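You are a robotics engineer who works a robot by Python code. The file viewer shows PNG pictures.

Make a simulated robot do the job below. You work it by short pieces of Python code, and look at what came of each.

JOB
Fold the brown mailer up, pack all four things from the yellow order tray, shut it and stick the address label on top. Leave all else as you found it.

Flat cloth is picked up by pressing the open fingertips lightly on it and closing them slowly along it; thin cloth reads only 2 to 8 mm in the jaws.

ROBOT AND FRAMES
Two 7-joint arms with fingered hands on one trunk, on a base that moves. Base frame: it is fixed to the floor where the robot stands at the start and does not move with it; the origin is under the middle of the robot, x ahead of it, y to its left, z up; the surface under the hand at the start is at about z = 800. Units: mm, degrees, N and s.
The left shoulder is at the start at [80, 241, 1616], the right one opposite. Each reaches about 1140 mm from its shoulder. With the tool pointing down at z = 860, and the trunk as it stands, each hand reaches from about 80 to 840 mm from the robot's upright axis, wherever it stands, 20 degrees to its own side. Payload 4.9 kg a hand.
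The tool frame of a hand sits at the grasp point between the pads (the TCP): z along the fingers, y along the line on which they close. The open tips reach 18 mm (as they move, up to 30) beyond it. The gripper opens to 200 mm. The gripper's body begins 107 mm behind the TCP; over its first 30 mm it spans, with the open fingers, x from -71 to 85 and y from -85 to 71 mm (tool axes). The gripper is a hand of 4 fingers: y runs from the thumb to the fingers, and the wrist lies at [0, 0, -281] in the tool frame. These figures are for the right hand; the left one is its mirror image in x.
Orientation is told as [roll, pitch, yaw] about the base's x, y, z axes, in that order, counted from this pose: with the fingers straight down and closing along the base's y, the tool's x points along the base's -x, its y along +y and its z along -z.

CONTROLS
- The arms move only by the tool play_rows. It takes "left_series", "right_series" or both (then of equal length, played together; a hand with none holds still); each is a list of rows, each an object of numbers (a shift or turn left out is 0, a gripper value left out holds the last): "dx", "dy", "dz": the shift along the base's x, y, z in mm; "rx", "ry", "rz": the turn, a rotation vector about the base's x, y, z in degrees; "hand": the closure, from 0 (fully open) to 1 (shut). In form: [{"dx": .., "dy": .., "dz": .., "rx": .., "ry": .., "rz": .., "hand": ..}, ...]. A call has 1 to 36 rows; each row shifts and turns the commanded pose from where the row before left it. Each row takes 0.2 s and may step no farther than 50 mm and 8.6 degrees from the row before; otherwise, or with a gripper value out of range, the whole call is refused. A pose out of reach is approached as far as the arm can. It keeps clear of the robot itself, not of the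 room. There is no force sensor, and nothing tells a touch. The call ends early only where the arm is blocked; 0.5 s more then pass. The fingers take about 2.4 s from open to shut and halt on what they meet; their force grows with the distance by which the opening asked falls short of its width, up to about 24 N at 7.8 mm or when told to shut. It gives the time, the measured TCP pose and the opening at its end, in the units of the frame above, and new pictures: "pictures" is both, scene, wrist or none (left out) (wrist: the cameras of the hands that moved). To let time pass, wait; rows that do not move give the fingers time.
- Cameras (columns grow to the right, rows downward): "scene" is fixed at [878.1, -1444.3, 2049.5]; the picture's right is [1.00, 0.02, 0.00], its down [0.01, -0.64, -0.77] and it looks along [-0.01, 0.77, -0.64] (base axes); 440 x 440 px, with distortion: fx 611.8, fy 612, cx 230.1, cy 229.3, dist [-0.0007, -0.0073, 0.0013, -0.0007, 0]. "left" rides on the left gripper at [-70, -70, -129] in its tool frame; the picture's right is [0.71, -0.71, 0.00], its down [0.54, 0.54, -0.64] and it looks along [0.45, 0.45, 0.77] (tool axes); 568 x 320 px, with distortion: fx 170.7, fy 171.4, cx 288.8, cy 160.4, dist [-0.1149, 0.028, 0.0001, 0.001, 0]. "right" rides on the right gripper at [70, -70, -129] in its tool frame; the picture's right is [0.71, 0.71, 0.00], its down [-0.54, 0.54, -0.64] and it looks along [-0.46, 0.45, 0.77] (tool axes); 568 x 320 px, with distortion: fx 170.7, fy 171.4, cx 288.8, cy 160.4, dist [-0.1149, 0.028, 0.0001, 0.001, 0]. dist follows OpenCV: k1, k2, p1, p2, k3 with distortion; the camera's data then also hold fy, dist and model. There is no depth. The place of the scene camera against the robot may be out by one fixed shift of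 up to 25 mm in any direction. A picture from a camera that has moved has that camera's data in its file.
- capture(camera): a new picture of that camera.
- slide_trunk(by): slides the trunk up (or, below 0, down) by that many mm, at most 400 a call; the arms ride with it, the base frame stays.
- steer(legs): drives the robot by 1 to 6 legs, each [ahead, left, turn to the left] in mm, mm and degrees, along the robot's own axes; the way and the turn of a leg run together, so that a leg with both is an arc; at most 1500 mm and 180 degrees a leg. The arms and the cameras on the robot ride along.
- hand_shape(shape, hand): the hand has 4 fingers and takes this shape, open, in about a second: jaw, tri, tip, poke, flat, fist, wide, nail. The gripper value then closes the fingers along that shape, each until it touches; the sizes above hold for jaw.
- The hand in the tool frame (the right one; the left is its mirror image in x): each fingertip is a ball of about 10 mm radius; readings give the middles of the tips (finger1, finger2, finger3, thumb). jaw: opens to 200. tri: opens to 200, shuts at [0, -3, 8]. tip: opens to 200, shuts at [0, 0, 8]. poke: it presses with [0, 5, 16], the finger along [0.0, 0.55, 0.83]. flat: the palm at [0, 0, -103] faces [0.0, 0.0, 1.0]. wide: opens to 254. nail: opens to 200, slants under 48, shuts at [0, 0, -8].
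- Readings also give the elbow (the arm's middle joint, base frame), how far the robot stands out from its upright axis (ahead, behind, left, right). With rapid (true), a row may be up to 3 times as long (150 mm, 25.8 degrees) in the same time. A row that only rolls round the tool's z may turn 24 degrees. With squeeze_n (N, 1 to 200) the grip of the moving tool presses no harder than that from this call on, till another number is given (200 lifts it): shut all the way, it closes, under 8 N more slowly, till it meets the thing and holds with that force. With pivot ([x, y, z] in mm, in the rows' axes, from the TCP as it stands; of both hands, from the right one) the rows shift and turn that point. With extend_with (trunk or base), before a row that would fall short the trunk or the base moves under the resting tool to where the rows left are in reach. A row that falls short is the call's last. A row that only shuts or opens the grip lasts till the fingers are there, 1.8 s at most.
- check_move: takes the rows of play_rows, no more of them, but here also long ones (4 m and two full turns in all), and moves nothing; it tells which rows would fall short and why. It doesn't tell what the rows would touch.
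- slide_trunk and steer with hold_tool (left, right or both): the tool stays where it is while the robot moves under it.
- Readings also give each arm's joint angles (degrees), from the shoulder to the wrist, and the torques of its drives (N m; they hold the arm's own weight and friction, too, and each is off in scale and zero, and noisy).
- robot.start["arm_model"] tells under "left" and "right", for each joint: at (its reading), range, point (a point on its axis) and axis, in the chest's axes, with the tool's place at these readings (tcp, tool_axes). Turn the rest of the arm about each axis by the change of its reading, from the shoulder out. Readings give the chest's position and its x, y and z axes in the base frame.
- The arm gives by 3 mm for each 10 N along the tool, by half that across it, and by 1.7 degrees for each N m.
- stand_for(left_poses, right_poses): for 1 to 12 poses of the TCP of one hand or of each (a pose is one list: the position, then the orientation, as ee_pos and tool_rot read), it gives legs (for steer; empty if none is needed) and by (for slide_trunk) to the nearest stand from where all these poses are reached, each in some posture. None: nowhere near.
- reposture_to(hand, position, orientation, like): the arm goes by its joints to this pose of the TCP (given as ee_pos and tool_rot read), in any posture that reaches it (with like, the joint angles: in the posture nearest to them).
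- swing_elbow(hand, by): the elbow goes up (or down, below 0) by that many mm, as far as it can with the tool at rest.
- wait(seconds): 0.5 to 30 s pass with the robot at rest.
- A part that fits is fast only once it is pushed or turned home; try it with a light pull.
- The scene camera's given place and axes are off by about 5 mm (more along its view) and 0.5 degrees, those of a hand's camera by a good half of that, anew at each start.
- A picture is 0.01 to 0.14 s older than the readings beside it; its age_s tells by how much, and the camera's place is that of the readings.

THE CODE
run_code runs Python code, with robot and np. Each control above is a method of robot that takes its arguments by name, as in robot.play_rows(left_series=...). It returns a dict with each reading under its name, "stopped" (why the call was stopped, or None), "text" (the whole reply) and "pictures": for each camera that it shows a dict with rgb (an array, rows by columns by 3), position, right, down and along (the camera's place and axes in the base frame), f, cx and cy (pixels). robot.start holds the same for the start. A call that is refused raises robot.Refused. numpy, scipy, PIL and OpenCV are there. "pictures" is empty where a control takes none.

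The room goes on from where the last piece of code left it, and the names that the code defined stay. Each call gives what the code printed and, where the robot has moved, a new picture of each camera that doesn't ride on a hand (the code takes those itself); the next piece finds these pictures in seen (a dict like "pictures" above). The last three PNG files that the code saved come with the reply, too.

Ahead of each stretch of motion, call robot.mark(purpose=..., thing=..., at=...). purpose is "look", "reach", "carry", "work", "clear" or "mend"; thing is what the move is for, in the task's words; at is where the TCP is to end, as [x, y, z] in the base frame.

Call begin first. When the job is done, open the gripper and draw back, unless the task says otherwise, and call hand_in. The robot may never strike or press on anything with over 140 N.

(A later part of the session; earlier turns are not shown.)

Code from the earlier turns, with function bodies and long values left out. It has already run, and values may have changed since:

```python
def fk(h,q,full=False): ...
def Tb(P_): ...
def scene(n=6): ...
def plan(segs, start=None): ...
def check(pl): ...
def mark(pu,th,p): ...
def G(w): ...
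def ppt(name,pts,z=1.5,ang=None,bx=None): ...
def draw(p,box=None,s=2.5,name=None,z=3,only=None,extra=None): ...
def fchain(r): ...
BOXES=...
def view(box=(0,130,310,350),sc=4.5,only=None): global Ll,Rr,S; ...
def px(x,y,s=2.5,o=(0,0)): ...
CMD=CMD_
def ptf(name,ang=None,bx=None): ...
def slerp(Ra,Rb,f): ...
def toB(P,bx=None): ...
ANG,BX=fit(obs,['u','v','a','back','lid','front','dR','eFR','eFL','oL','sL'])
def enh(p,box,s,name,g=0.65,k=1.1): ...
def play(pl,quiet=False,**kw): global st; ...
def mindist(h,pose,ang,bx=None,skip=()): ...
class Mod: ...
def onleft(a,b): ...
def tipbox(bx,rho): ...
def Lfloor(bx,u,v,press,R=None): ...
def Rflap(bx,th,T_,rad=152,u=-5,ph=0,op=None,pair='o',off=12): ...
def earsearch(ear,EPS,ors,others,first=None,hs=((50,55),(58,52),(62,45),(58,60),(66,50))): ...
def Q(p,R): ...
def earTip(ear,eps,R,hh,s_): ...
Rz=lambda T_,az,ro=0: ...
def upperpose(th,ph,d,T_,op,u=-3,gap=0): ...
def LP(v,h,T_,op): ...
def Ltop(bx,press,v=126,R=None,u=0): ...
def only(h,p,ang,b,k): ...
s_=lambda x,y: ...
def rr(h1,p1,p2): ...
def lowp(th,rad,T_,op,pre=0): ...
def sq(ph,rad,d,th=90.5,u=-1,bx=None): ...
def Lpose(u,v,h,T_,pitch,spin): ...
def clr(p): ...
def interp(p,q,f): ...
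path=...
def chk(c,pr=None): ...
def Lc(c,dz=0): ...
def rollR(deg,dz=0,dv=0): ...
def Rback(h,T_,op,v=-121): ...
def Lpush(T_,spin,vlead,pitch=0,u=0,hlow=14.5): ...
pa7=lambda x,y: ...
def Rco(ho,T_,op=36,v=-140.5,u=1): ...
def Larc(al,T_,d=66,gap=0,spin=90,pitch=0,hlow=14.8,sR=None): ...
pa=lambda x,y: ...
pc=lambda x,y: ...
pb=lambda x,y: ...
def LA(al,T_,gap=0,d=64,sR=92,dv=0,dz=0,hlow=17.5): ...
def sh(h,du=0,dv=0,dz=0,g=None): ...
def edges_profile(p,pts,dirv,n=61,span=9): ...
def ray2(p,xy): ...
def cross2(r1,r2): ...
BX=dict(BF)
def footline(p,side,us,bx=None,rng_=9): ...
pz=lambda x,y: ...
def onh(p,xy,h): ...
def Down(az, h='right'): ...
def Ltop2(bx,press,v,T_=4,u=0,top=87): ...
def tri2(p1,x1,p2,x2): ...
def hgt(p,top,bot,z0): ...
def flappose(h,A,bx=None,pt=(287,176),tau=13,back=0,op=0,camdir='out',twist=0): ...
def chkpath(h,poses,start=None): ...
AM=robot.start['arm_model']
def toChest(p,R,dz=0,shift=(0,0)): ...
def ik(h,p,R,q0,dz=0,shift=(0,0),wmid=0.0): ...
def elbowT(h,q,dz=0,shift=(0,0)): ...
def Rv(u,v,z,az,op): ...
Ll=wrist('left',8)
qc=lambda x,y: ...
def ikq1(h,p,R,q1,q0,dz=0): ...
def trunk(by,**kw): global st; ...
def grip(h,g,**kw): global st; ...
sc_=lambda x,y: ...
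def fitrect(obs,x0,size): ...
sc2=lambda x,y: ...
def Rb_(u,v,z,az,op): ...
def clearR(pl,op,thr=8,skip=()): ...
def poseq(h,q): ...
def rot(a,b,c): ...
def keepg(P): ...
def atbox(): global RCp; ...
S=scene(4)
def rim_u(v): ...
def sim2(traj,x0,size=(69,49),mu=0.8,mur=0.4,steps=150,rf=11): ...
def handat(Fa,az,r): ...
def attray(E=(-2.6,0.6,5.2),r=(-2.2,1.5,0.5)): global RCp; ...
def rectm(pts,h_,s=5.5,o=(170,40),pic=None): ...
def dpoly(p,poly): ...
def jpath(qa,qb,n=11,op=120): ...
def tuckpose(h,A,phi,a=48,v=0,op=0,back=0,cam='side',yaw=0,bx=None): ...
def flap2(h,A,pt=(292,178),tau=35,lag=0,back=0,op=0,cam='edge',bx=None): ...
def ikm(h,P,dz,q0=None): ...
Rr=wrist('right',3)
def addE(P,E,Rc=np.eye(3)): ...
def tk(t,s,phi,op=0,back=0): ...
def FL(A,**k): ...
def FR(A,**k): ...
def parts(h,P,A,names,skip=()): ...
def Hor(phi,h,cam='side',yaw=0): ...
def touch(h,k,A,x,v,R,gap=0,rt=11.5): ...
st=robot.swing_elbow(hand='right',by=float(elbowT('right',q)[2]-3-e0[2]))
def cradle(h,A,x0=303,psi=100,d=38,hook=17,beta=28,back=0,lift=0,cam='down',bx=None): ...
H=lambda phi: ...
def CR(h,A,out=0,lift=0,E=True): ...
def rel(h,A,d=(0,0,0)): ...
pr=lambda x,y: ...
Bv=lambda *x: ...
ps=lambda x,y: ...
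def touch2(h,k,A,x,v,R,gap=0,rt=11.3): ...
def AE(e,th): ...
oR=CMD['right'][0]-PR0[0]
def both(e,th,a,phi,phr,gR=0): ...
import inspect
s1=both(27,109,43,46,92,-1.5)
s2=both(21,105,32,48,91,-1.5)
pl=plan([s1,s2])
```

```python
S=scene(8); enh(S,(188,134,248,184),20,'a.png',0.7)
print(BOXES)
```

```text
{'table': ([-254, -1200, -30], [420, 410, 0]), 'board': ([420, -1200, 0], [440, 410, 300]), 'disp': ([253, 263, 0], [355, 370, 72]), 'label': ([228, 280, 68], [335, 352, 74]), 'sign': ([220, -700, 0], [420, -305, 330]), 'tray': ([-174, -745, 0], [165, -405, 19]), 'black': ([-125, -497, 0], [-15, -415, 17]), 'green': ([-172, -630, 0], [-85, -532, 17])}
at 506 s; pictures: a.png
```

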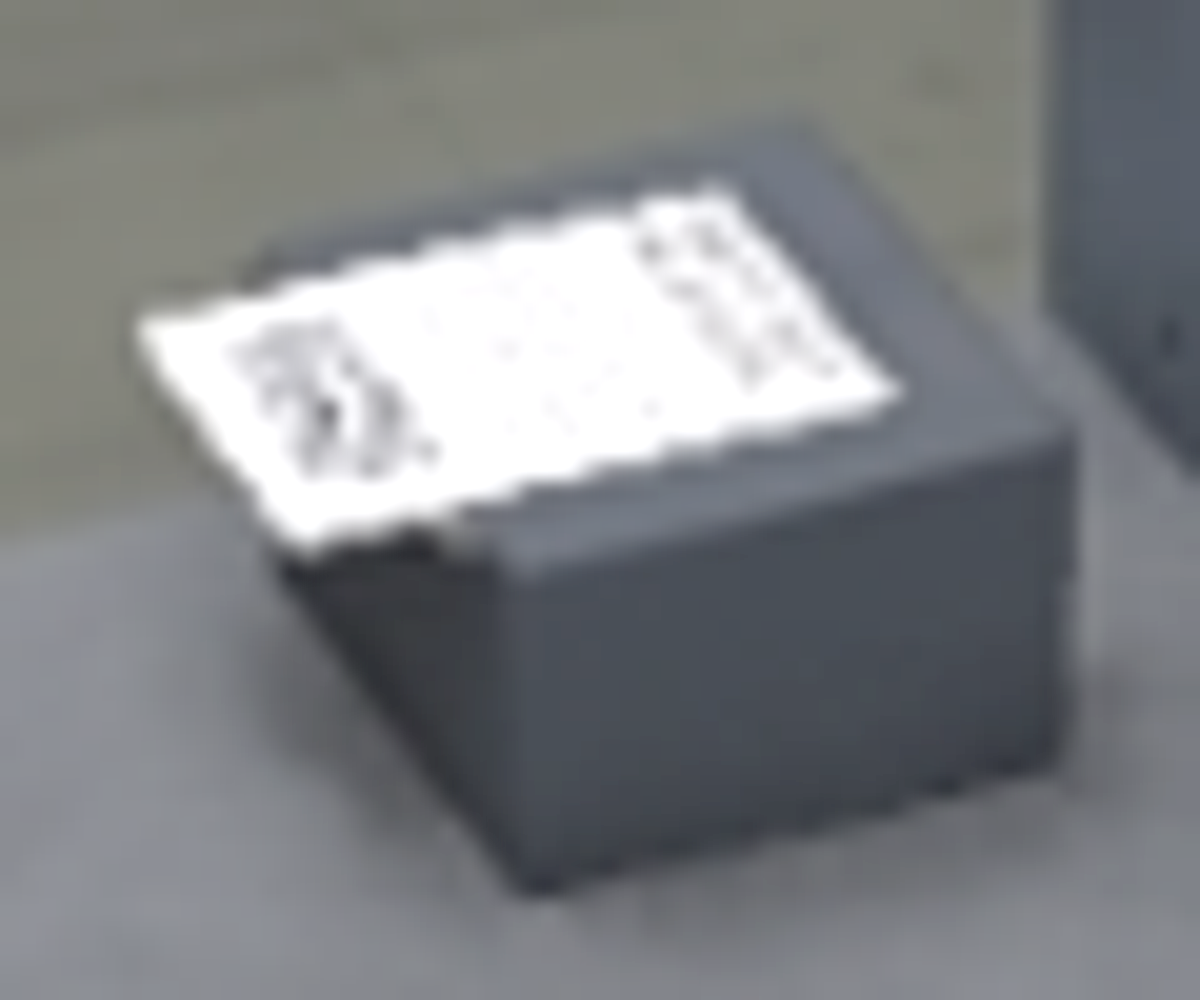

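```python
o=(188,134)
bf=onh(S,px(522,900,20,o),0); bb=onh(S,px(1068,770,20,o),0); print(bf,bb)
for h in (64,66,68,70,72,74):
    print(h,'FR',onh(S,px(516,578,20,o),h),'BR',onh(S,px(1078,432,20,o),h),'BL',onh(S,px(800,110,20,o),h),'FL',onh(S,px(245,250,20,o),h))
for h in (70,72):
    print(h,[onh(S,px(*c,20,o),h).round(1) for c in [(132,320),(302,552),(903,395),(718,182)]])
draw(S,(188,134,248,184),20,'a.png',only=['base'],extra=[np.array([[u0,v0,w0],[u1,v1,w1]]) for (u0,v0,w0,u1,v1,w1) in [(253,263,0,355,263,0),(253,263,0,253,263,70),(355,263,0,355,263,70),(253,263,70,355,263,70),(355,263,70,355,370,70),(253,370,70,355,370,70),(253,263,70,253,370,70),(253,263,0,253,370,0)]]);
```

```text
[254.1 266.6   0. ] [360.3 264.    0. ]
64 FR [256.6 272.6  64. ] BR [366.6 275.1  64. ] BL [366.1 395.7  64. ] FL [253.9 392.4  64. ]
66 FR [255.4 269.8  66. ] BR [365.2 272.3  66. ] BL [364.8 392.7  66. ] FL [252.7 389.4  66. ]
68 FR [254.3 267.   68. ] BR [363.9 269.4  68. ] BL [363.4 389.6  68. ] FL [251.6 386.4  68. ]
70 FR [253.1 264.2  70. ] BR [362.5 266.6  70. ] BL [362.1 386.6  70. ] FL [250.4 383.4  70. ]
72 FR [252.  261.4  72. ] BR [361.2 263.8  72. ] BL [360.7 383.6  72. ] FL [249.3 380.4  72. ]
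74 FR [250.8 258.6  74. ] BR [359.9 261.   74. ] BL [359.4 380.6  74. ] FL [248.1 377.4  74. ]
70 [array([223. , 369.7,  70. ]), array([222.2, 287.1,  70. ]), array([339.2, 290.4,  70. ]), array([338.1, 369.8,  70. ])]
72 [array([221.9, 366.7,  72. ]), array([221.1, 284.2,  72. ]), array([337.9, 287.5,  72. ]), array([336.8, 366.8,  72. ])]
at 506 s; pictures: a.png
```

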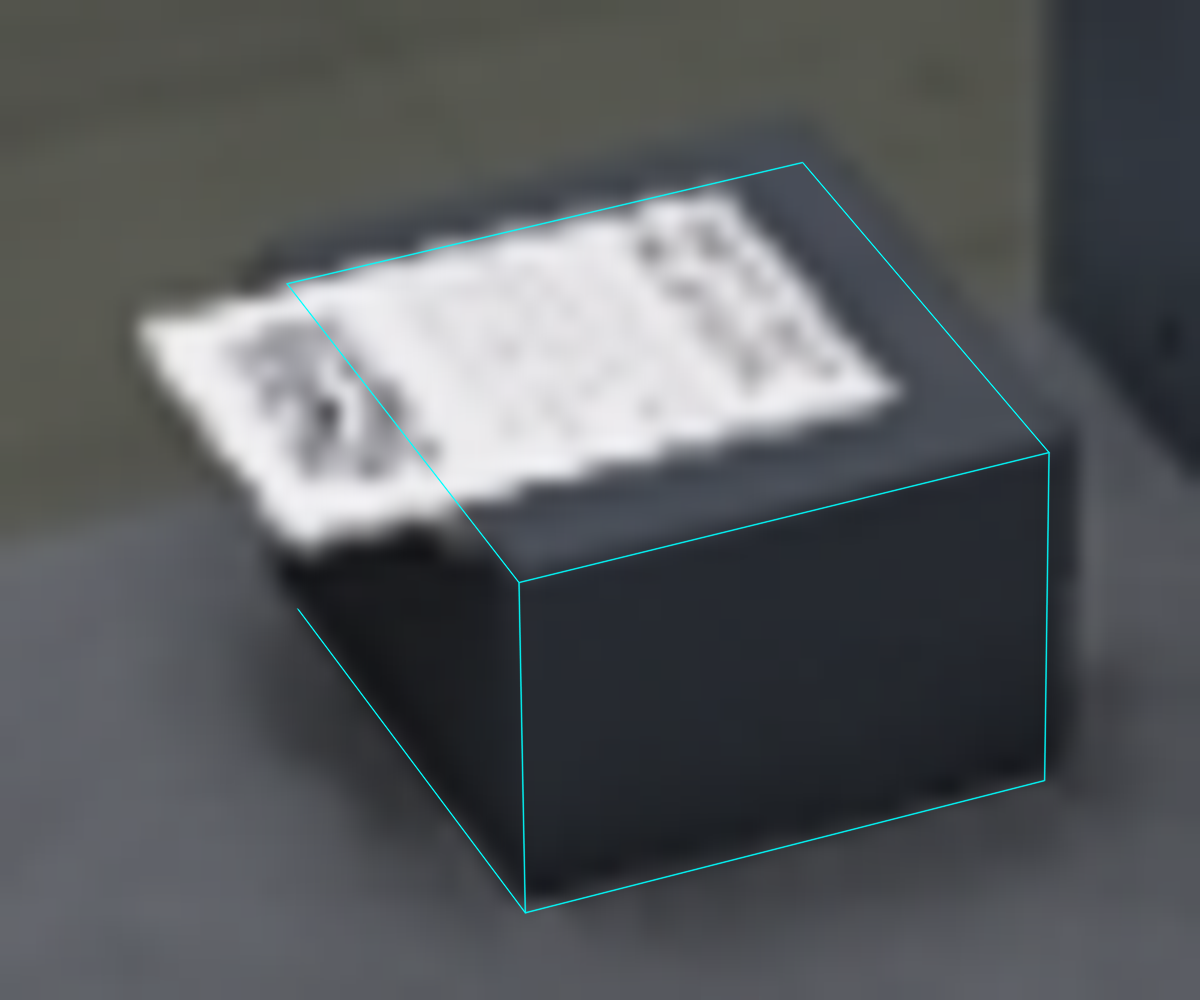

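```python
BOXES['disp']=([252,265,0],[362,385,70]); BOXES['label']=([225,289,70],[337,367,71])
for k in ('black','green'): BOXES.pop(k,None)
def HT(phi,h='left',cam='side',yaw=0): return Hor(phi,h,cam,yaw-BX['a'])
print(fchain(13),fchain(30))
A0=AE(0,90)
for phi in (5,10,15,20,25):
    R=HT(phi); c=np.array([238,328,70.5]); p=c-R[:,2]*8.5
    print(phi,p,[mindist('left',(p,R,G(w)),A0,BX,skip=('label',)) for w in (0,30,50)],mindist('left',(p,R,G(40)),A0,BX,skip=('label','disp')))
    print('   ',chkpath('left',[(CMD['left'][0]+Bv(-32,0,12),CMD['left'][1]),(np.array([-200,220,175.]),slerp(CMD['left'][1],R,0.4)),(np.array([0,320,140.]),R),(p,R)])[:400])
print(st['chest position'])
```

```text
[[  55.  -120. ]
 [  65.7  -45.4]
 [  34.3   -8.4]
 [  13.     8. ]] [[  55.  -120. ]
 [  75.6  -47.6]
 [  47.5  -10.6]
 [  30.     8. ]]
5 [229.5 328.   71.2] [(4.8, 'f1tip', 'disp'), (5.5, 'f1tip', 'disp'), (6.2, 'f1tip', 'disp')] (11.6, 'f10', 'table')
    left hand would fall short: row 4 (row 4: joint 1 at its end (1 is at the shoulder); short by 94.0 mm and 0.0 degrees; the last pose is in reach with the trunk moved by -150.0 mm; with extend_with the robot looks for a place from which the rows are in reach)
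left 
10 [229.6 328.   72. ] [(5.6, 'f1tip', 'disp'), (7.1, 'f1tip', 'disp'), (8.3, 'f1tip', 'disp')] (17.1, 'f10', 'table')
    left hand would fall short: row 4 (row 4: joint 1 at its end (1 is at the shoulder); short by 78.0 mm and 0.0 degrees; the last pose is in reach with the trunk moved by -100.0 mm; with extend_with the robot looks for a place from which the rows are in reach)
left 
15 [229.8 328.   72.7] [(4.9, 'f3tip', 'disp'), (8.6, 'f1tip', 'disp'), (10.4, 'f1tip', 'disp')] (22.9, 'f10', 'table')
    every row is in reach
left 
20 [230.  328.   73.4] [(4.2, 'f3tip', 'disp'), (8.7, 'f3tip', 'disp'), (12.4, 'f1tip', 'disp')] (28.9, 'f10', 'table')
    every row is in reach
left 
25 [230.3 328.   74.1] [(3.4, 'f3tip', 'disp'), (7.6, 'thtip', 'disp'), (13.0, 'f3tip', 'disp')] (35.2, 'f10', 'table')
    left hand would fall short: row 4 (row 4: joint 1 at its end (1 is at the shoulder); short by 56.0 mm and 0.0 degrees; another posture of the arm reaches the last pose; with extend_with the robot looks for a place from which the rows are in reach)
left 
[168.6, -262.0, 1646.4]
at 506 s; pictures: scene
```

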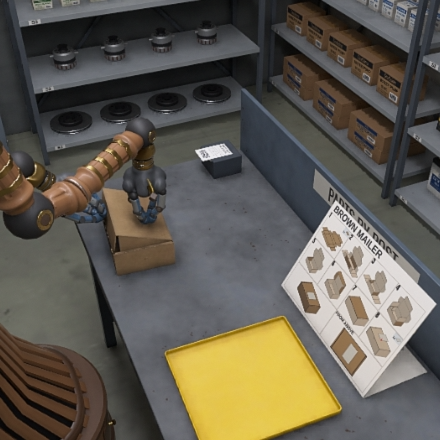

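```python
print({k:np.round(v,2).tolist() if k!='tool_axes' else '' for k,v in AM['left'].items()})
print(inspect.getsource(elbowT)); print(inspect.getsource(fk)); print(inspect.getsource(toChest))
print(st['left_elbow'], Tb(np.array(st['left_elbow'])), st['chest axes'])
R=HT(15); c=np.array([238,328,70.5]); p=c-R[:,2]*8.5
path=[CMD['left'],(CMD['left'][0]+Bv(-32,0,12),CMD['left'][1],1),(np.array([-200,220,175.]),slerp(CMD['left'][1],R,0.4),1),(np.array([0,320,140.]),R,1),(p,R,1)]
pl=plan([dict(left=q) for q in path[1:]])
for dz in (0,-60,-120):
    q=np.array(st['left_joint angles'])
    print('dz',dz)
    for P in pl['left']:
        q,e=ik('left',P[0],P[1],q,dz=dz); print(P[0].round(),q.round(),round(e,1))
```

```text
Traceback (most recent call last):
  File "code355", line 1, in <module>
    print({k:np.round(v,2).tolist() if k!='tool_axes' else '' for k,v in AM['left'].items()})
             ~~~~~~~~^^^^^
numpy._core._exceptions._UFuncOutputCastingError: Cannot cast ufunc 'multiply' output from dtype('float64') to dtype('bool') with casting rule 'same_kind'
at 506 s; pictures: none, as the robot has not moved
```

```python
print(AM['left'])
print(st['left_elbow'], Tb(np.array(st['left_elbow'])), st['chest axes'])
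R=HT(15); c=np.array([238,328,70.5]); p=c-R[:,2]*8.5
path=[CMD['left'],(CMD['left'][0]+Bv(-32,0,12),CMD['left'][1],1),(np.array([-200,220,175.]),slerp(CMD['left'][1],R,0.4),1),(np.array([0,320,140.]),R,1),(p,R,1)]
pl=plan([dict(left=q) for q in path[1:]])
for dz in (0,-80):
    q=np.array(st['left_joint angles'])
    print('dz',dz)
    for P in pl['left']:
        q,e=ik('left',P[0],P[1],q,dz=dz); print(P[0].round(),q.round(),round(e,1))
```

```text
{'at': [14.1, 20.96, 6.03, 94.13, -2.31, -114.8, 69.28], 'range': [[-107.0, 107.0], [-66.0, 124.0], [-147.0, 147.0], [2.0, 147.0], [-164.0, 164.0], [-115.0, 115.0], [-172.0, 172.0]], 'point': [[72.9, 239.6, 110.9], [73.3, 239.7, 0.6], [120.4, 251.5, -124.4], [266.4, 292.6, -401.4], [395.2, 339.6, -382.6], [632.7, 429.6, -263.1], [633.2, 429.6, -333.1]], 'axis': [[-0.0041, -0.0008, 1.0], [0.2437, -0.9699, 0.0003], [-0.3507, -0.0879, 0.9324], [0.3373, -0.9406, 0.0383], [-0.8461, -0.3208, -0.4257], [0.3537, -0.9354, 0.0018], [-0.0071, -0.0007, 1.0]], 'slides': [False, False, False, False, False, False, False], 'tcp': [634.7, 429.8, -543.8], 'tool_axes': [[-1.0, 0.0001, -0.0071], [0.0001, 1.0, 0.0007], [0.0071, 0.0007, -1.0]]}
[-82.8, -114.6, 1269.7] [-759.1  221.3  469.7] [[0.9132, 0.4074, -0.0015], [-0.4074, 0.9132, -0.0003], [0.0012, 0.0009, 1.0]]
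dz 0
[-228.   97.  132.] [ -2. -42. -15. 116. -24. -34. -25.] 0.0
[-223.  122.  140.] [ -4. -43. -12. 117. -27. -33. -28.] 0.0
[-217.  146.  149.] [ -5. -43. -10. 117. -30. -31. -31.] 0.0
[-211.  171.  158.] [ -7. -44.  -7. 118. -33. -29. -34.] 0.0
[-206.  195.  166.] [ -9. -45.  -4. 118. -36. -27. -37.] 0.0
[-200.  220.  175.] [-11. -45.  -1. 118. -39. -24. -40.] 0.0
[-171.  234.  170.] [-12. -42.   1. 114. -43. -21. -42.] 0.0
[-143.  249.  165.] [-12. -39.   4. 110. -47. -17. -45.] 0.0
[-114.  263.  160.] [-12. -36.   6. 106. -52. -13. -47.] 0.0
[-86. 277. 155.] [-10. -32.   8. 102. -58.  -7. -50.] 0.0
[-57. 291. 150.] [ -4. -28.   8.  97. -62.   1. -56.] 0.0
[-29. 306. 145.] [  3. -24.   8.  92. -63.  10. -65.] 0.0
[  0. 320. 140.] [  6. -19.   9.  86. -62.  17. -75.] 0.0
[ 38. 321. 129.] [  7. -14.   8.  80. -62.  17. -76.] 0.0
[ 77. 323. 118.] [  8.  -8.   7.  74. -59.  17. -80.] 0.0
[115. 324. 106.] [  9.  -3.   7.  66. -55.  18. -85.] 0.0
[153. 325.  95.] [  8.   4.   8.  58. -49.  20. -92.] 0.0
[191. 327.  84.] [   6.   11.   11.   46.  -44.   23. -100.] 0.0
[230. 328.  73.] [   6.   21.   16.   29.  -40.   29. -110.] 0.0
dz -80
[-228.   97.  132.] [ -3. -45. -16. 128. -23. -43. -28.] 0.0
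[-223.  122.  140.] [ -6. -46. -13. 129. -25. -42. -31.] 0.0
[-217.  146.  149.] [ -8. -46. -10. 130. -27. -41. -35.] 0.0
[-211.  171.  158.] [-11. -47.  -7. 130. -29. -39. -38.] 0.0
[-206.  195.  166.] [-13. -48.  -4. 130. -31. -36. -41.] 0.0
[-200.  220.  175.] [-16. -49.  -0. 130. -33. -33. -44.] 0.0
[-171.  234.  170.] [-18. -46.   3. 127. -36. -31. -47.] 0.0
[-143.  249.  165.] [-21. -43.   6. 123. -38. -28. -50.] 0.0
[-114.  263.  160.] [-23. -41.  10. 119. -41. -25. -54.] 0.0
[-86. 277. 155.] [-25. -38.  14. 115. -44. -20. -56.] 0.0
[-57. 291. 150.] [-27. -35.  18. 111. -48. -15. -59.] 0.0
[-29. 306. 145.] [-28. -32.  22. 106. -52.  -9. -62.] 0.0
[  0. 320. 140.] [-28. -28.  26. 101. -56.  -2. -66.] 0.0
[ 38. 321. 129.] [-35. -24.  32.  96. -56.  -2. -66.] 0.0
[ 77. 323. 118.] [-42. -19.  39.  90. -55.  -1. -67.] 0.0
[115. 324. 106.] [-51. -14.  50.  84. -57.   1. -67.] 0.0
[153. 325.  95.] [-68. -10.  70.  77. -60.   4. -66.] 0.0
[191. 327.  84.] [-45.   7.  68.  69. -91.  20. -58.] 0.0
[230. 328.  73.] [-32.  17.  67.  59. -93.  26. -67.] 0.0
at 506 s; pictures: none, as the robot has not moved
```

```python
def Rlid(e,gap=-1.5,x=235.5,v=-40,phr=None): return addE(touch('right','lid',AE(e,90),x,v,Hor(phr or 90+e/21,'right'),gap=gap),oR,rot(0,-1.7,0))
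RL=HT(18)
L1=(CMD['left'][0]+Bv(-32,0,10),CMD['left'][1],1.0)
L2=(np.array([-215,190,170.]),slerp(CMD['left'][1],RL,0.35),G(15))
L3=(np.array([-150,262,178.]),slerp(CMD['left'][1],RL,0.7),G(30))
L4=(np.array([-30,288,160.]),RL,G(45))
segs=[dict(left=L1,v=18),dict(left=L2,right=Rlid(16),v=38),dict(left=L3,right=Rlid(11),v=38),dict(left=L4,right=Rlid(6),v=38)]
pl=plan(segs); check(pl)
for P,Q in zip(pl['left'],pl['right']): print(P[0].round(),mindist('left',P,AE(21,100),BX),rr(0,P,Q),Q[0].round(1))
```

```text
left 16 rows: every row is in reach
left fingertips at the last pose, as now bent (base frame): [[558.0, 256.0, 949.0], [564.0, 244.0, 950.0], [568.0, 244.0, 962.0], [562.0, 256.0, 961.0]]
right 16 rows: every row is in reach
right fingertips at the last pose, as now bent (base frame): [[617.0, -43.0, 902.0], [611.0, -30.0, 902.0], [624.0, -26.0, 902.0], [629.0, -39.0, 902.0]]
[-212.   96.  125.] (13.9, 'f2tip', 'tuck') (72.4, 'f21', 'f20') [-70.4   1.5 133. ]
[-228.   97.  130.] (30.6, 'f2tip', 'tuck') (87.3, 'f21', 'f20') [-70.4   1.5 133. ]
[-226.  116.  138.] (30.6, 'f3tip', 'tuck') (89.3, 'f21', 'f20') [-71.    1.5 131.9]
[-223.  134.  146.] (30.6, 'f3tip', 'tuck') (94.0, 'f21', 'f20') [-71.6   1.6 130.9]
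[-220.  153.  154.] (30.6, 'f3tip', 'tuck') (100.5, 'f21', 'f20') [-72.1   1.6 129.8]
[-218.  171.  162.] (33.1, 'f2tip', 'tuck') (109.1, 'f21', 'f20') [-72.7   1.6 128.8]
[-215.  190.  170.] (35.6, 'f2tip', 'tuck') (119.5, 'f21', 'f20') [-73.3   1.7 127.7]
[-202.  204.  172.] (29.8, 'f2tip', 'lid') (119.9, 'f21', 'f20') [-73.8   1.7 126.7]
[-189.  219.  173.] (29.6, 'f22', 'lid') (121.7, 'f21', 'f20') [-74.2   1.7 125.6]
[-176.  233.  175.] (30.7, 'f21', 'lid') (124.8, 'f20', 'f20') [-74.7   1.8 124.5]
[-163.  248.  176.] (33.6, 'f21', 'lid') (130.2, 'f20', 'f20') [-75.2   1.8 123.4]
[-150.  262.  178.] (36.6, 'f21', 'lid') (138.3, 'f20', 'f20') [-75.7   1.9 122.3]
[-120.  268.  174.] (24.8, 'f20', 'lid') (134.8, 'f20', 'f20') [-77.9   2.  120.9]
[-90. 275. 169.] (29.7, 'f20', 'dL') (138.8, 'f20', 'f20') [-80.1   2.2 119.5]
[-60. 282. 164.] (42.2, 'f20', 'dL') (150.0, 'f30', 'body') [-82.4   2.3 118.1]
[-30. 288. 160.] (56.3, 'f20', 'dL') (153.1, 'f30', 'body') [-84.6   2.5 116.7]
at 506 s; pictures: scene
```

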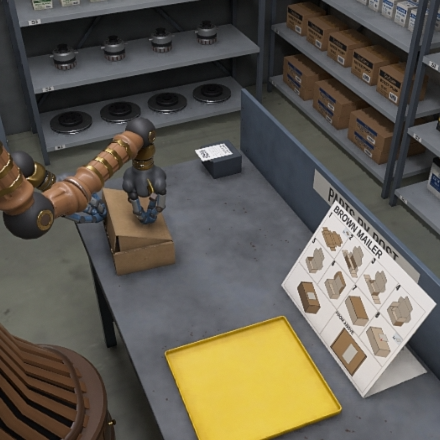

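```python
def Rlid(e,gap=-1.5,x=235.5,v=-40,phr=None):
    R=Hor(phr or 90+e/21,'right'); Rp,t=ptf('lid',AE(e,90),BX); n=-Rp[:,2]
    tips=np.array([[10,0,8.5],[-10,0,8.5],[0,10,8.5],[0,-10,8.5]])@R.T
    i=np.argsort(tips@Bv(1,0,0))[:2]
    return addE((Rp@np.array([x,v,0.])+t+n*(11.5+gap)-tips[i].mean(0),R,1.0),oR,rot(0,-1.7,0))
print(Rlid(21)[0],CMD['right'][0],[Rlid(e)[0].round(1) for e in (16,11,6,0)])
segs=[dict(left=L1,v=18),dict(left=L2,right=Rlid(16),v=38),dict(left=L3,right=Rlid(11),v=38),dict(left=L4,right=Rlid(6),v=38)]
pl=plan(segs)
assert np.linalg.norm(Rlid(21)[0]-CMD['right'][0])<1
mark('work','mailer lid',Rlid(6)[0])
play(pl); ANG.update(AE(6,95)); view((60,130,310,350),4.5)
```

```text
[-70.4   1.5 133. ] [-70.4   1.5 133. ] [array([-73.3,   1.7, 127.7]), array([-75.7,   1.9, 122.3]), array([-77.6,   2. , 116.6]), array([-79.2,   2.1, 109.7])]
left pos [-28.8 287.4 157.8] err [ 1.2 -0.6 -2.2] rot [0.2 0.2 0. ] w 45.9 F [-1.   0.1  0.1] 
   q [-3.1, -25.7, 9.7, 95.5, -71.0, 6.7, -62.0] tips [[-31.6, -0.8, 7.7], [0.5, 32.5, 8.2], [31.7, 0.2, 8.0], [0.2, -31.3, 7.7]]
right pos [-77.5   3.7 112.8] err [ 0.   1.7 -3.8] rot [ 0.4  1.7 -0.5] w 0.0 F [-1.5 -0.8 -4.5] 
   q [5.3, 8.5, -41.7, 87.3, 6.1, -93.6, -94.2] tips [[9.2, -0.3, 8.9], [0.2, 10.4, 9.4], [-8.5, 0.3, 9.0], [0.3, -10.4, 8.9]]
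at 509 s; pictures: scene, a.png, b.png, c.png
```

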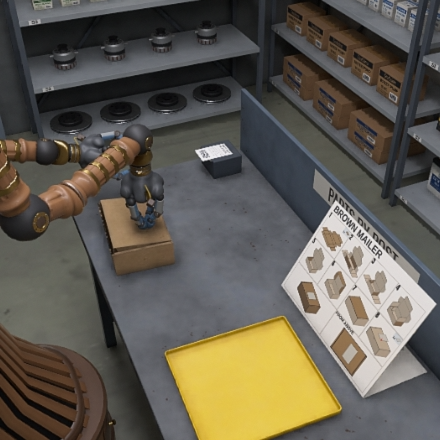

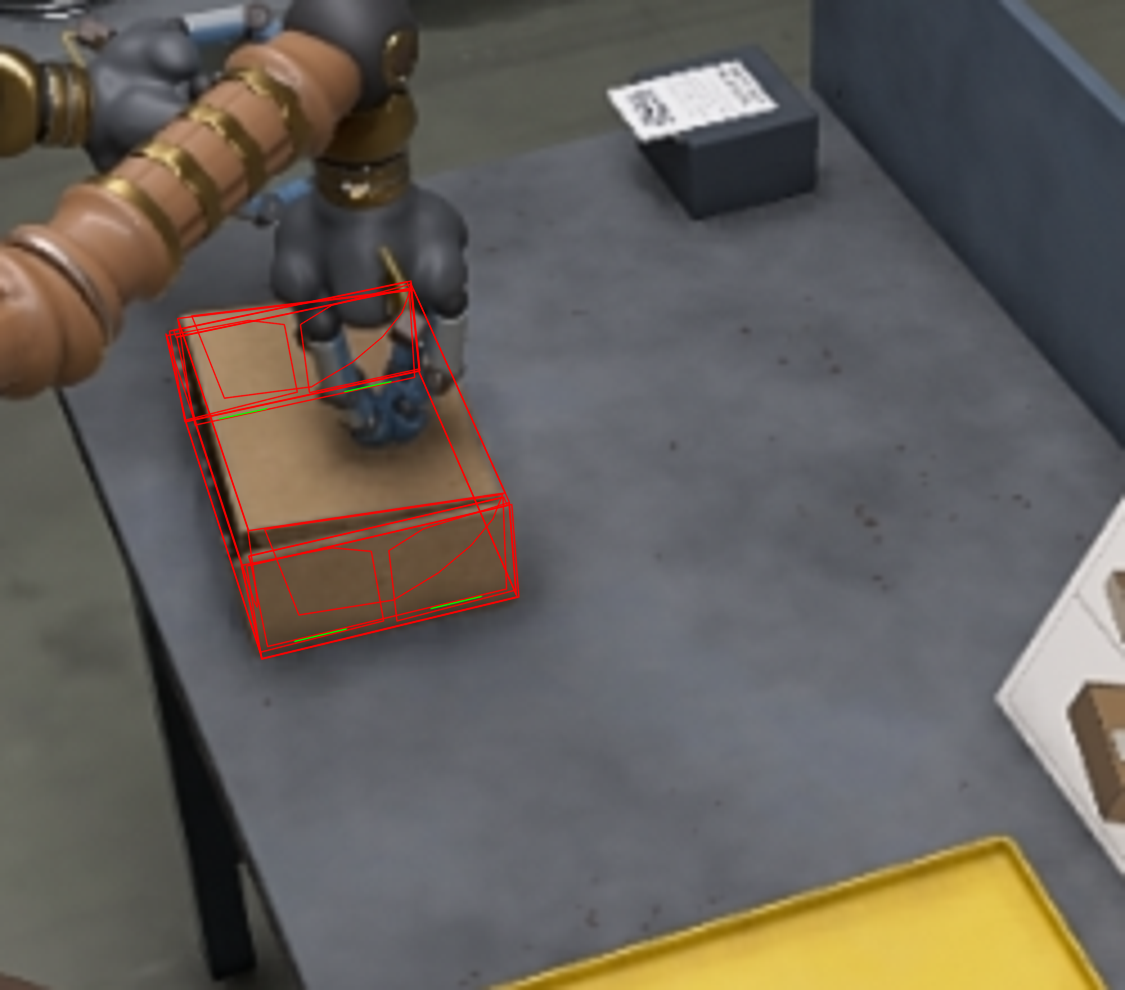

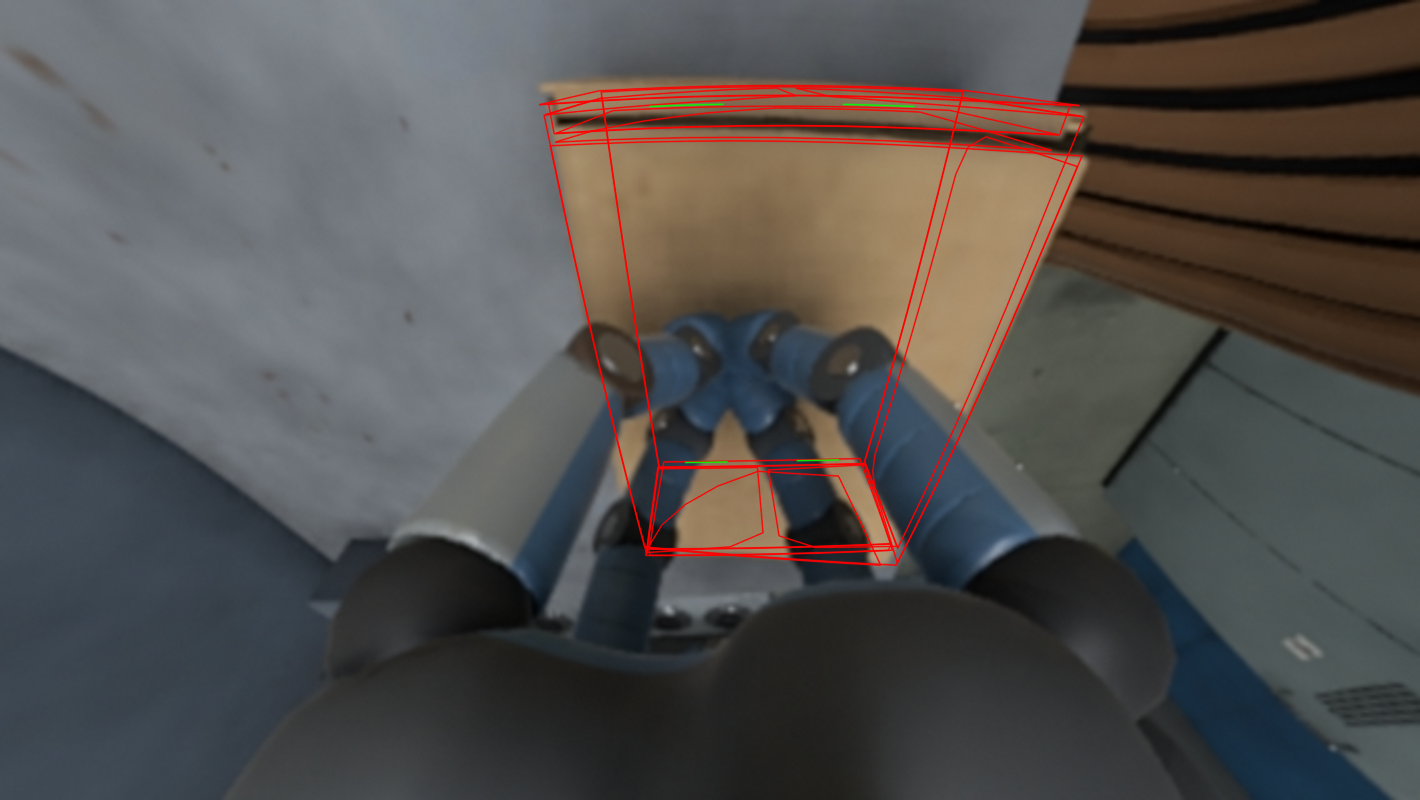

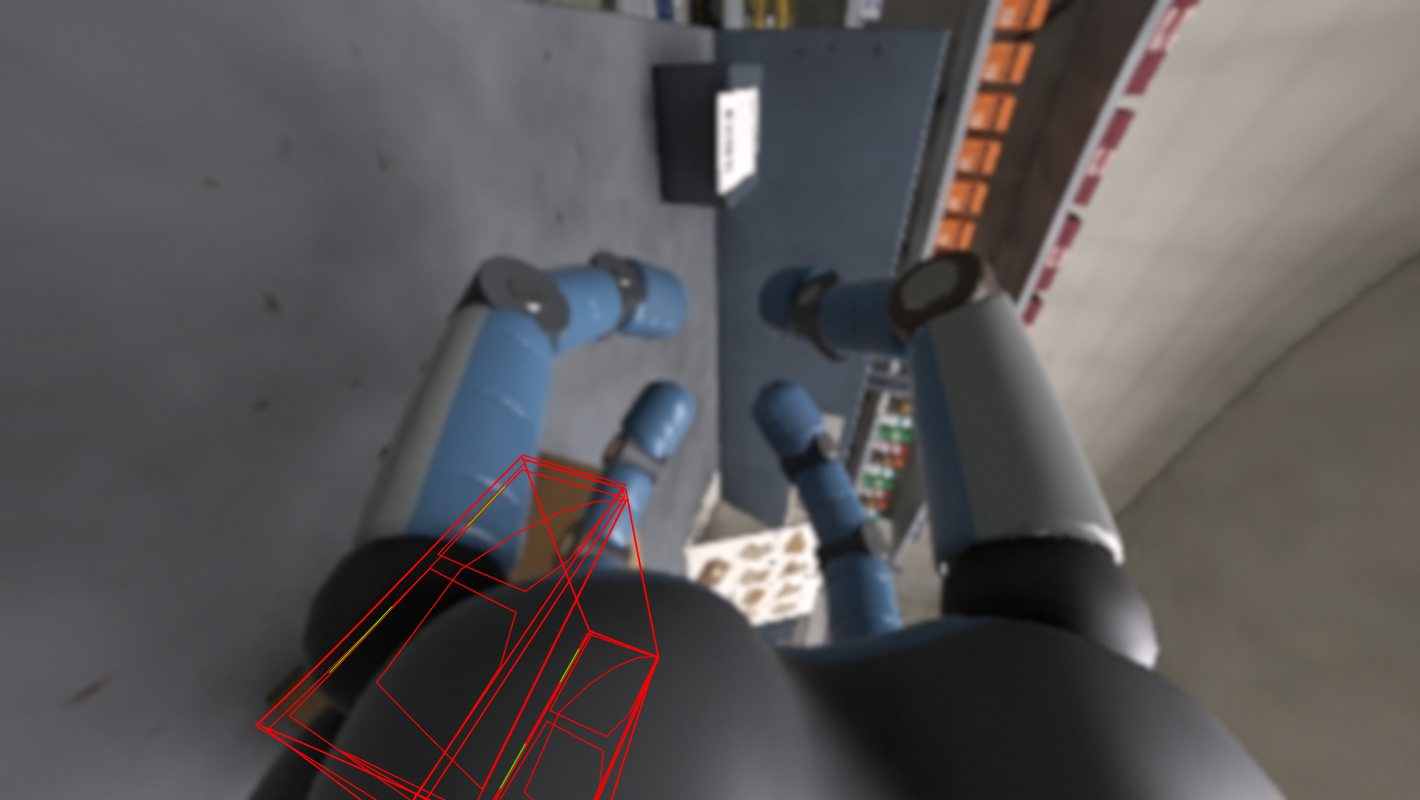

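```python
enh(Ll,(240,10,330,100),12,'a.png',0.8,1.0)
def Lab(phi,u=238,v=328,h=70.5,back=0,w=45,yaw=0):
    R=HT(phi,yaw=yaw); return (np.array([u,v,h])-R[:,2]*8.5-np.array([back,0,0]),R,G(w))
for phi in (12,15,18,22):
    pre=Lab(phi,back=55,h=74); pl=plan([dict(left=pre),dict(left=Lab(phi),v=15)])
    print('phi',phi); check({'left':pl['left']})
    q=np.array(st['left_joint angles'])
    for P in pl['left']:
        q,e=ik('left',P[0],P[1],q); print('  ',P[0].round(),q.round(),round(e,1))
```

```text
phi 12
left 10 rows: every row is in reach
left fingertips at the last pose, as now bent (base frame): [[768.0, 412.0, 847.0], [787.0, 371.0, 847.0], [796.0, 375.0, 891.0], [777.0, 416.0, 892.0]]
   [  4. 295. 146.] [  2. -20.   8.  89. -68.  11. -68.] 0.0
   [ 38. 301. 132.] [  7. -15.   6.  82. -63.  14. -75.] 0.0
   [ 72. 308. 118.] [ 11.  -9.   3.  75. -57.  16. -83.] 0.0
   [106. 315. 104.] [ 13.  -4.   2.  66. -48.  19. -92.] 0.0
   [141. 321.  90.] [  12.    3.    3.   56.  -40.   23. -101.] 0.0
   [175. 328.  76.] [  10.   11.    6.   42.  -34.   28. -109.] 0.0
   [188. 328.  75.] [  10.   13.    7.   38.  -33.   30. -111.] 0.0
   [202. 328.  74.] [  10.   16.    8.   33.  -32.   31. -113.] 0.0
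   [216. 328.  73.] [  10.   20.    9.   27.  -31.   33. -115.] 0.0
   [230. 328.  72.] [  11.   27.   10.   14.  -30.   39. -120.] 0.1
phi 15
left 10 rows: every row is in reach
left fingertips at the last pose, as now bent (base frame): [[767.0, 412.0, 847.0], [786.0, 370.0, 847.0], [797.0, 375.0, 891.0], [778.0, 417.0, 891.0]]
   [  4. 295. 146.] [ -0. -20.   9.  89. -70.   9. -65.] 0.0
   [ 38. 301. 132.] [  3. -15.   8.  83. -67.  12. -70.] 0.0
   [ 72. 308. 118.] [  6. -10.   7.  76. -62.  14. -76.] 0.0
   [107. 315. 104.] [  8.  -4.   6.  68. -55.  16. -84.] 0.0
   [141. 321.  90.] [  8.   2.   7.  59. -48.  19. -93.] 0.0
   [175. 328.  76.] [   7.    9.   10.   47.  -42.   23. -101.] 0.0
   [189. 328.  75.] [   7.   11.   11.   44.  -42.   24. -103.] 0.0
   [202. 328.  74.] [   7.   14.   12.   40.  -41.   25. -105.] 0.0
   [216. 328.  74.] [   7.   17.   13.   35.  -40.   27. -107.] 0.0
   [230. 328.  73.] [   7.   21.   14.   29.  -39.   29. -110.] 0.0
phi 18
left 10 rows: every row is in reach
left fingertips at the last pose, as now bent (base frame): [[767.0, 412.0, 848.0], [785.0, 371.0, 848.0], [798.0, 376.0, 891.0], [780.0, 418.0, 891.0]]
   [  4. 295. 146.] [ -3. -20.  11.  90. -71.   8. -62.] 0.0
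   [ 38. 301. 132.] [ -2. -15.  11.  84. -71.  10. -64.] 0.0
   [ 72. 308. 118.] [ -0. -10.  11.  77. -69.  12. -68.] 0.0
   [107. 315. 104.] [  2.  -5.  11.  70. -65.  14. -74.] 0.0
   [141. 321.  91.] [  2.   1.  13.  62. -59.  16. -82.] 0.0
   [175. 328.  77.] [  2.   8.  16.  51. -55.  19. -90.] 0.0
   [189. 328.  76.] [  2.  10.  16.  48. -54.  20. -92.] 0.0
   [202. 328.  75.] [  2.  13.  17.  45. -53.  21. -94.] 0.0
   [216. 328.  74.] [  2.  16.  19.  41. -52.  22. -96.] 0.0
   [230. 328.  73.] [  3.  19.  20.  36. -51.  23. -99.] 0.0
phi 22
left 10 rows: every row is in reach
left fingertips at the last pose, as now bent (base frame): [[765.0, 411.0, 848.0], [784.0, 370.0, 848.0], [800.0, 377.0, 890.0], [781.0, 418.0, 890.0]]
   [  4. 295. 146.] [ -9. -21.  14.  90. -73.   6. -58.] 0.0
   [ 38. 301. 132.] [-12. -16.  18.  85. -77.   6. -55.] 0.0
   [ 73. 308. 119.] [-13. -11.  21.  79. -80.   8. -54.] 0.0
   [107. 315. 105.] [-12.  -5.  23.  73. -81.  11. -56.] 0.0
   [141. 321.  91.] [-10.   1.  25.  65. -80.  13. -61.] 0.0
   [175. 328.  77.] [ -8.   7.  27.  56. -78.  16. -68.] 0.0
   [189. 328.  76.] [ -7.  10.  28.  53. -77.  17. -70.] 0.0
   [203. 328.  75.] [ -7.  12.  29.  50. -77.  18. -73.] 0.0
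   [216. 328.  75.] [ -6.  15.  30.  46. -76.  19. -76.] 0.0
   [230. 328.  74.] [ -5.  18.  31.  42. -74.  20. -80.] 0.0
at 509 s; pictures: scene, a.png
```

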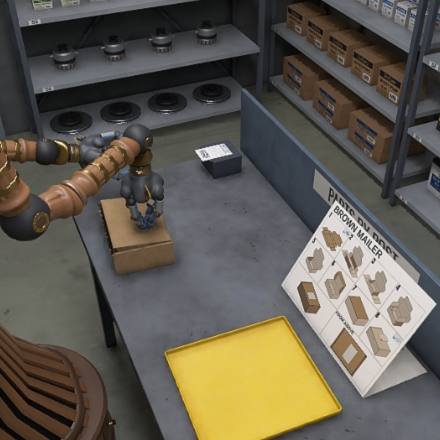

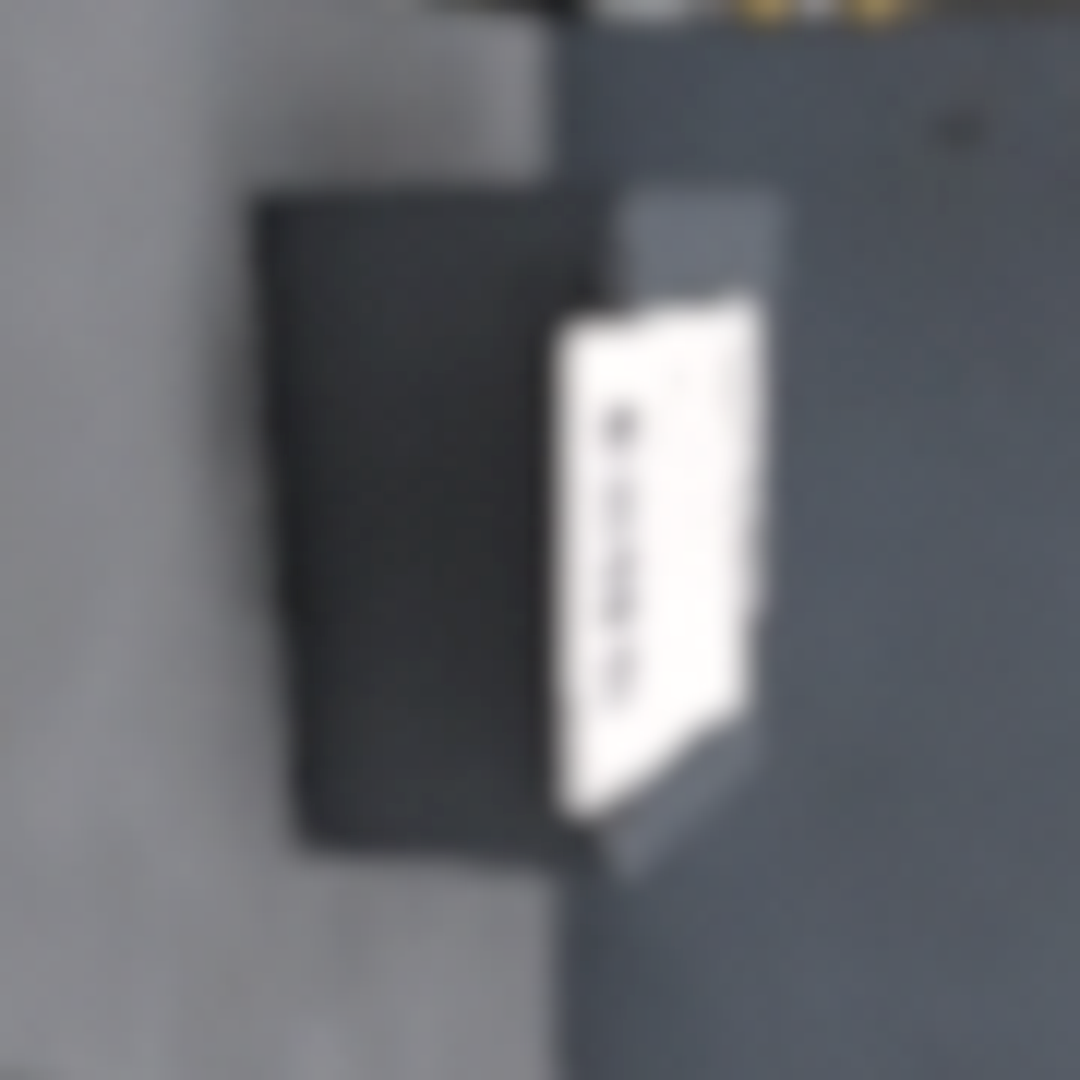

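```python
LP0=Ll
pre=Lab(15,back=50,h=73.5)
pl=plan([dict(left=pre,right=Rlid(0,gap=-2),v=32)]); check(pl)
mark('work','mailer lid',Rlid(0,gap=-2)[0])
play(pl); ANG.update(AE(0,90)); view((60,130,310,350),4.5); print(st['chest position'])
```

```text
left 8 rows: every row is in reach
left fingertips at the last pose, as now bent (base frame): [[722.0, 392.0, 851.0], [740.0, 350.0, 851.0], [751.0, 355.0, 894.0], [733.0, 396.0, 895.0]]
right 8 rows: every row is in reach
right fingertips at the last pose, as now bent (base frame): [[622.0, -41.0, 895.0], [617.0, -28.0, 895.0], [630.0, -25.0, 895.0], [635.0, -37.0, 895.0]]
left pos [182.2 326.6  74.1] err [ 2.5 -1.4 -1.6] rot [ 0.1  0.3 -0.1] w 46.0 F [0.  0.  0.1] 
   q [8.7, 9.0, 7.4, 47.8, -41.7, 22.7, -101.3] tips [[-31.6, -0.8, 7.7], [0.5, 32.5, 8.2], [31.7, 0.2, 8.0], [0.2, -31.3, 7.7]]
right pos [-79.2   3.4 106.1] err [ 0.   1.3 -3.1] rot [ 0.3  2.  -0.5] w 0.0 F [-0.5  0.1 -5.7] 
   q [5.3, 8.0, -41.8, 86.8, 5.6, -92.6, -94.2] tips [[9.2, -0.3, 8.9], [0.2, 10.4, 9.4], [-8.5, 0.3, 9.0], [-1.4, -9.0, 9.1]]
[171.6, -260.0, 1646.5]
at 512 s; pictures: scene, a.png, b.png, c.png
```

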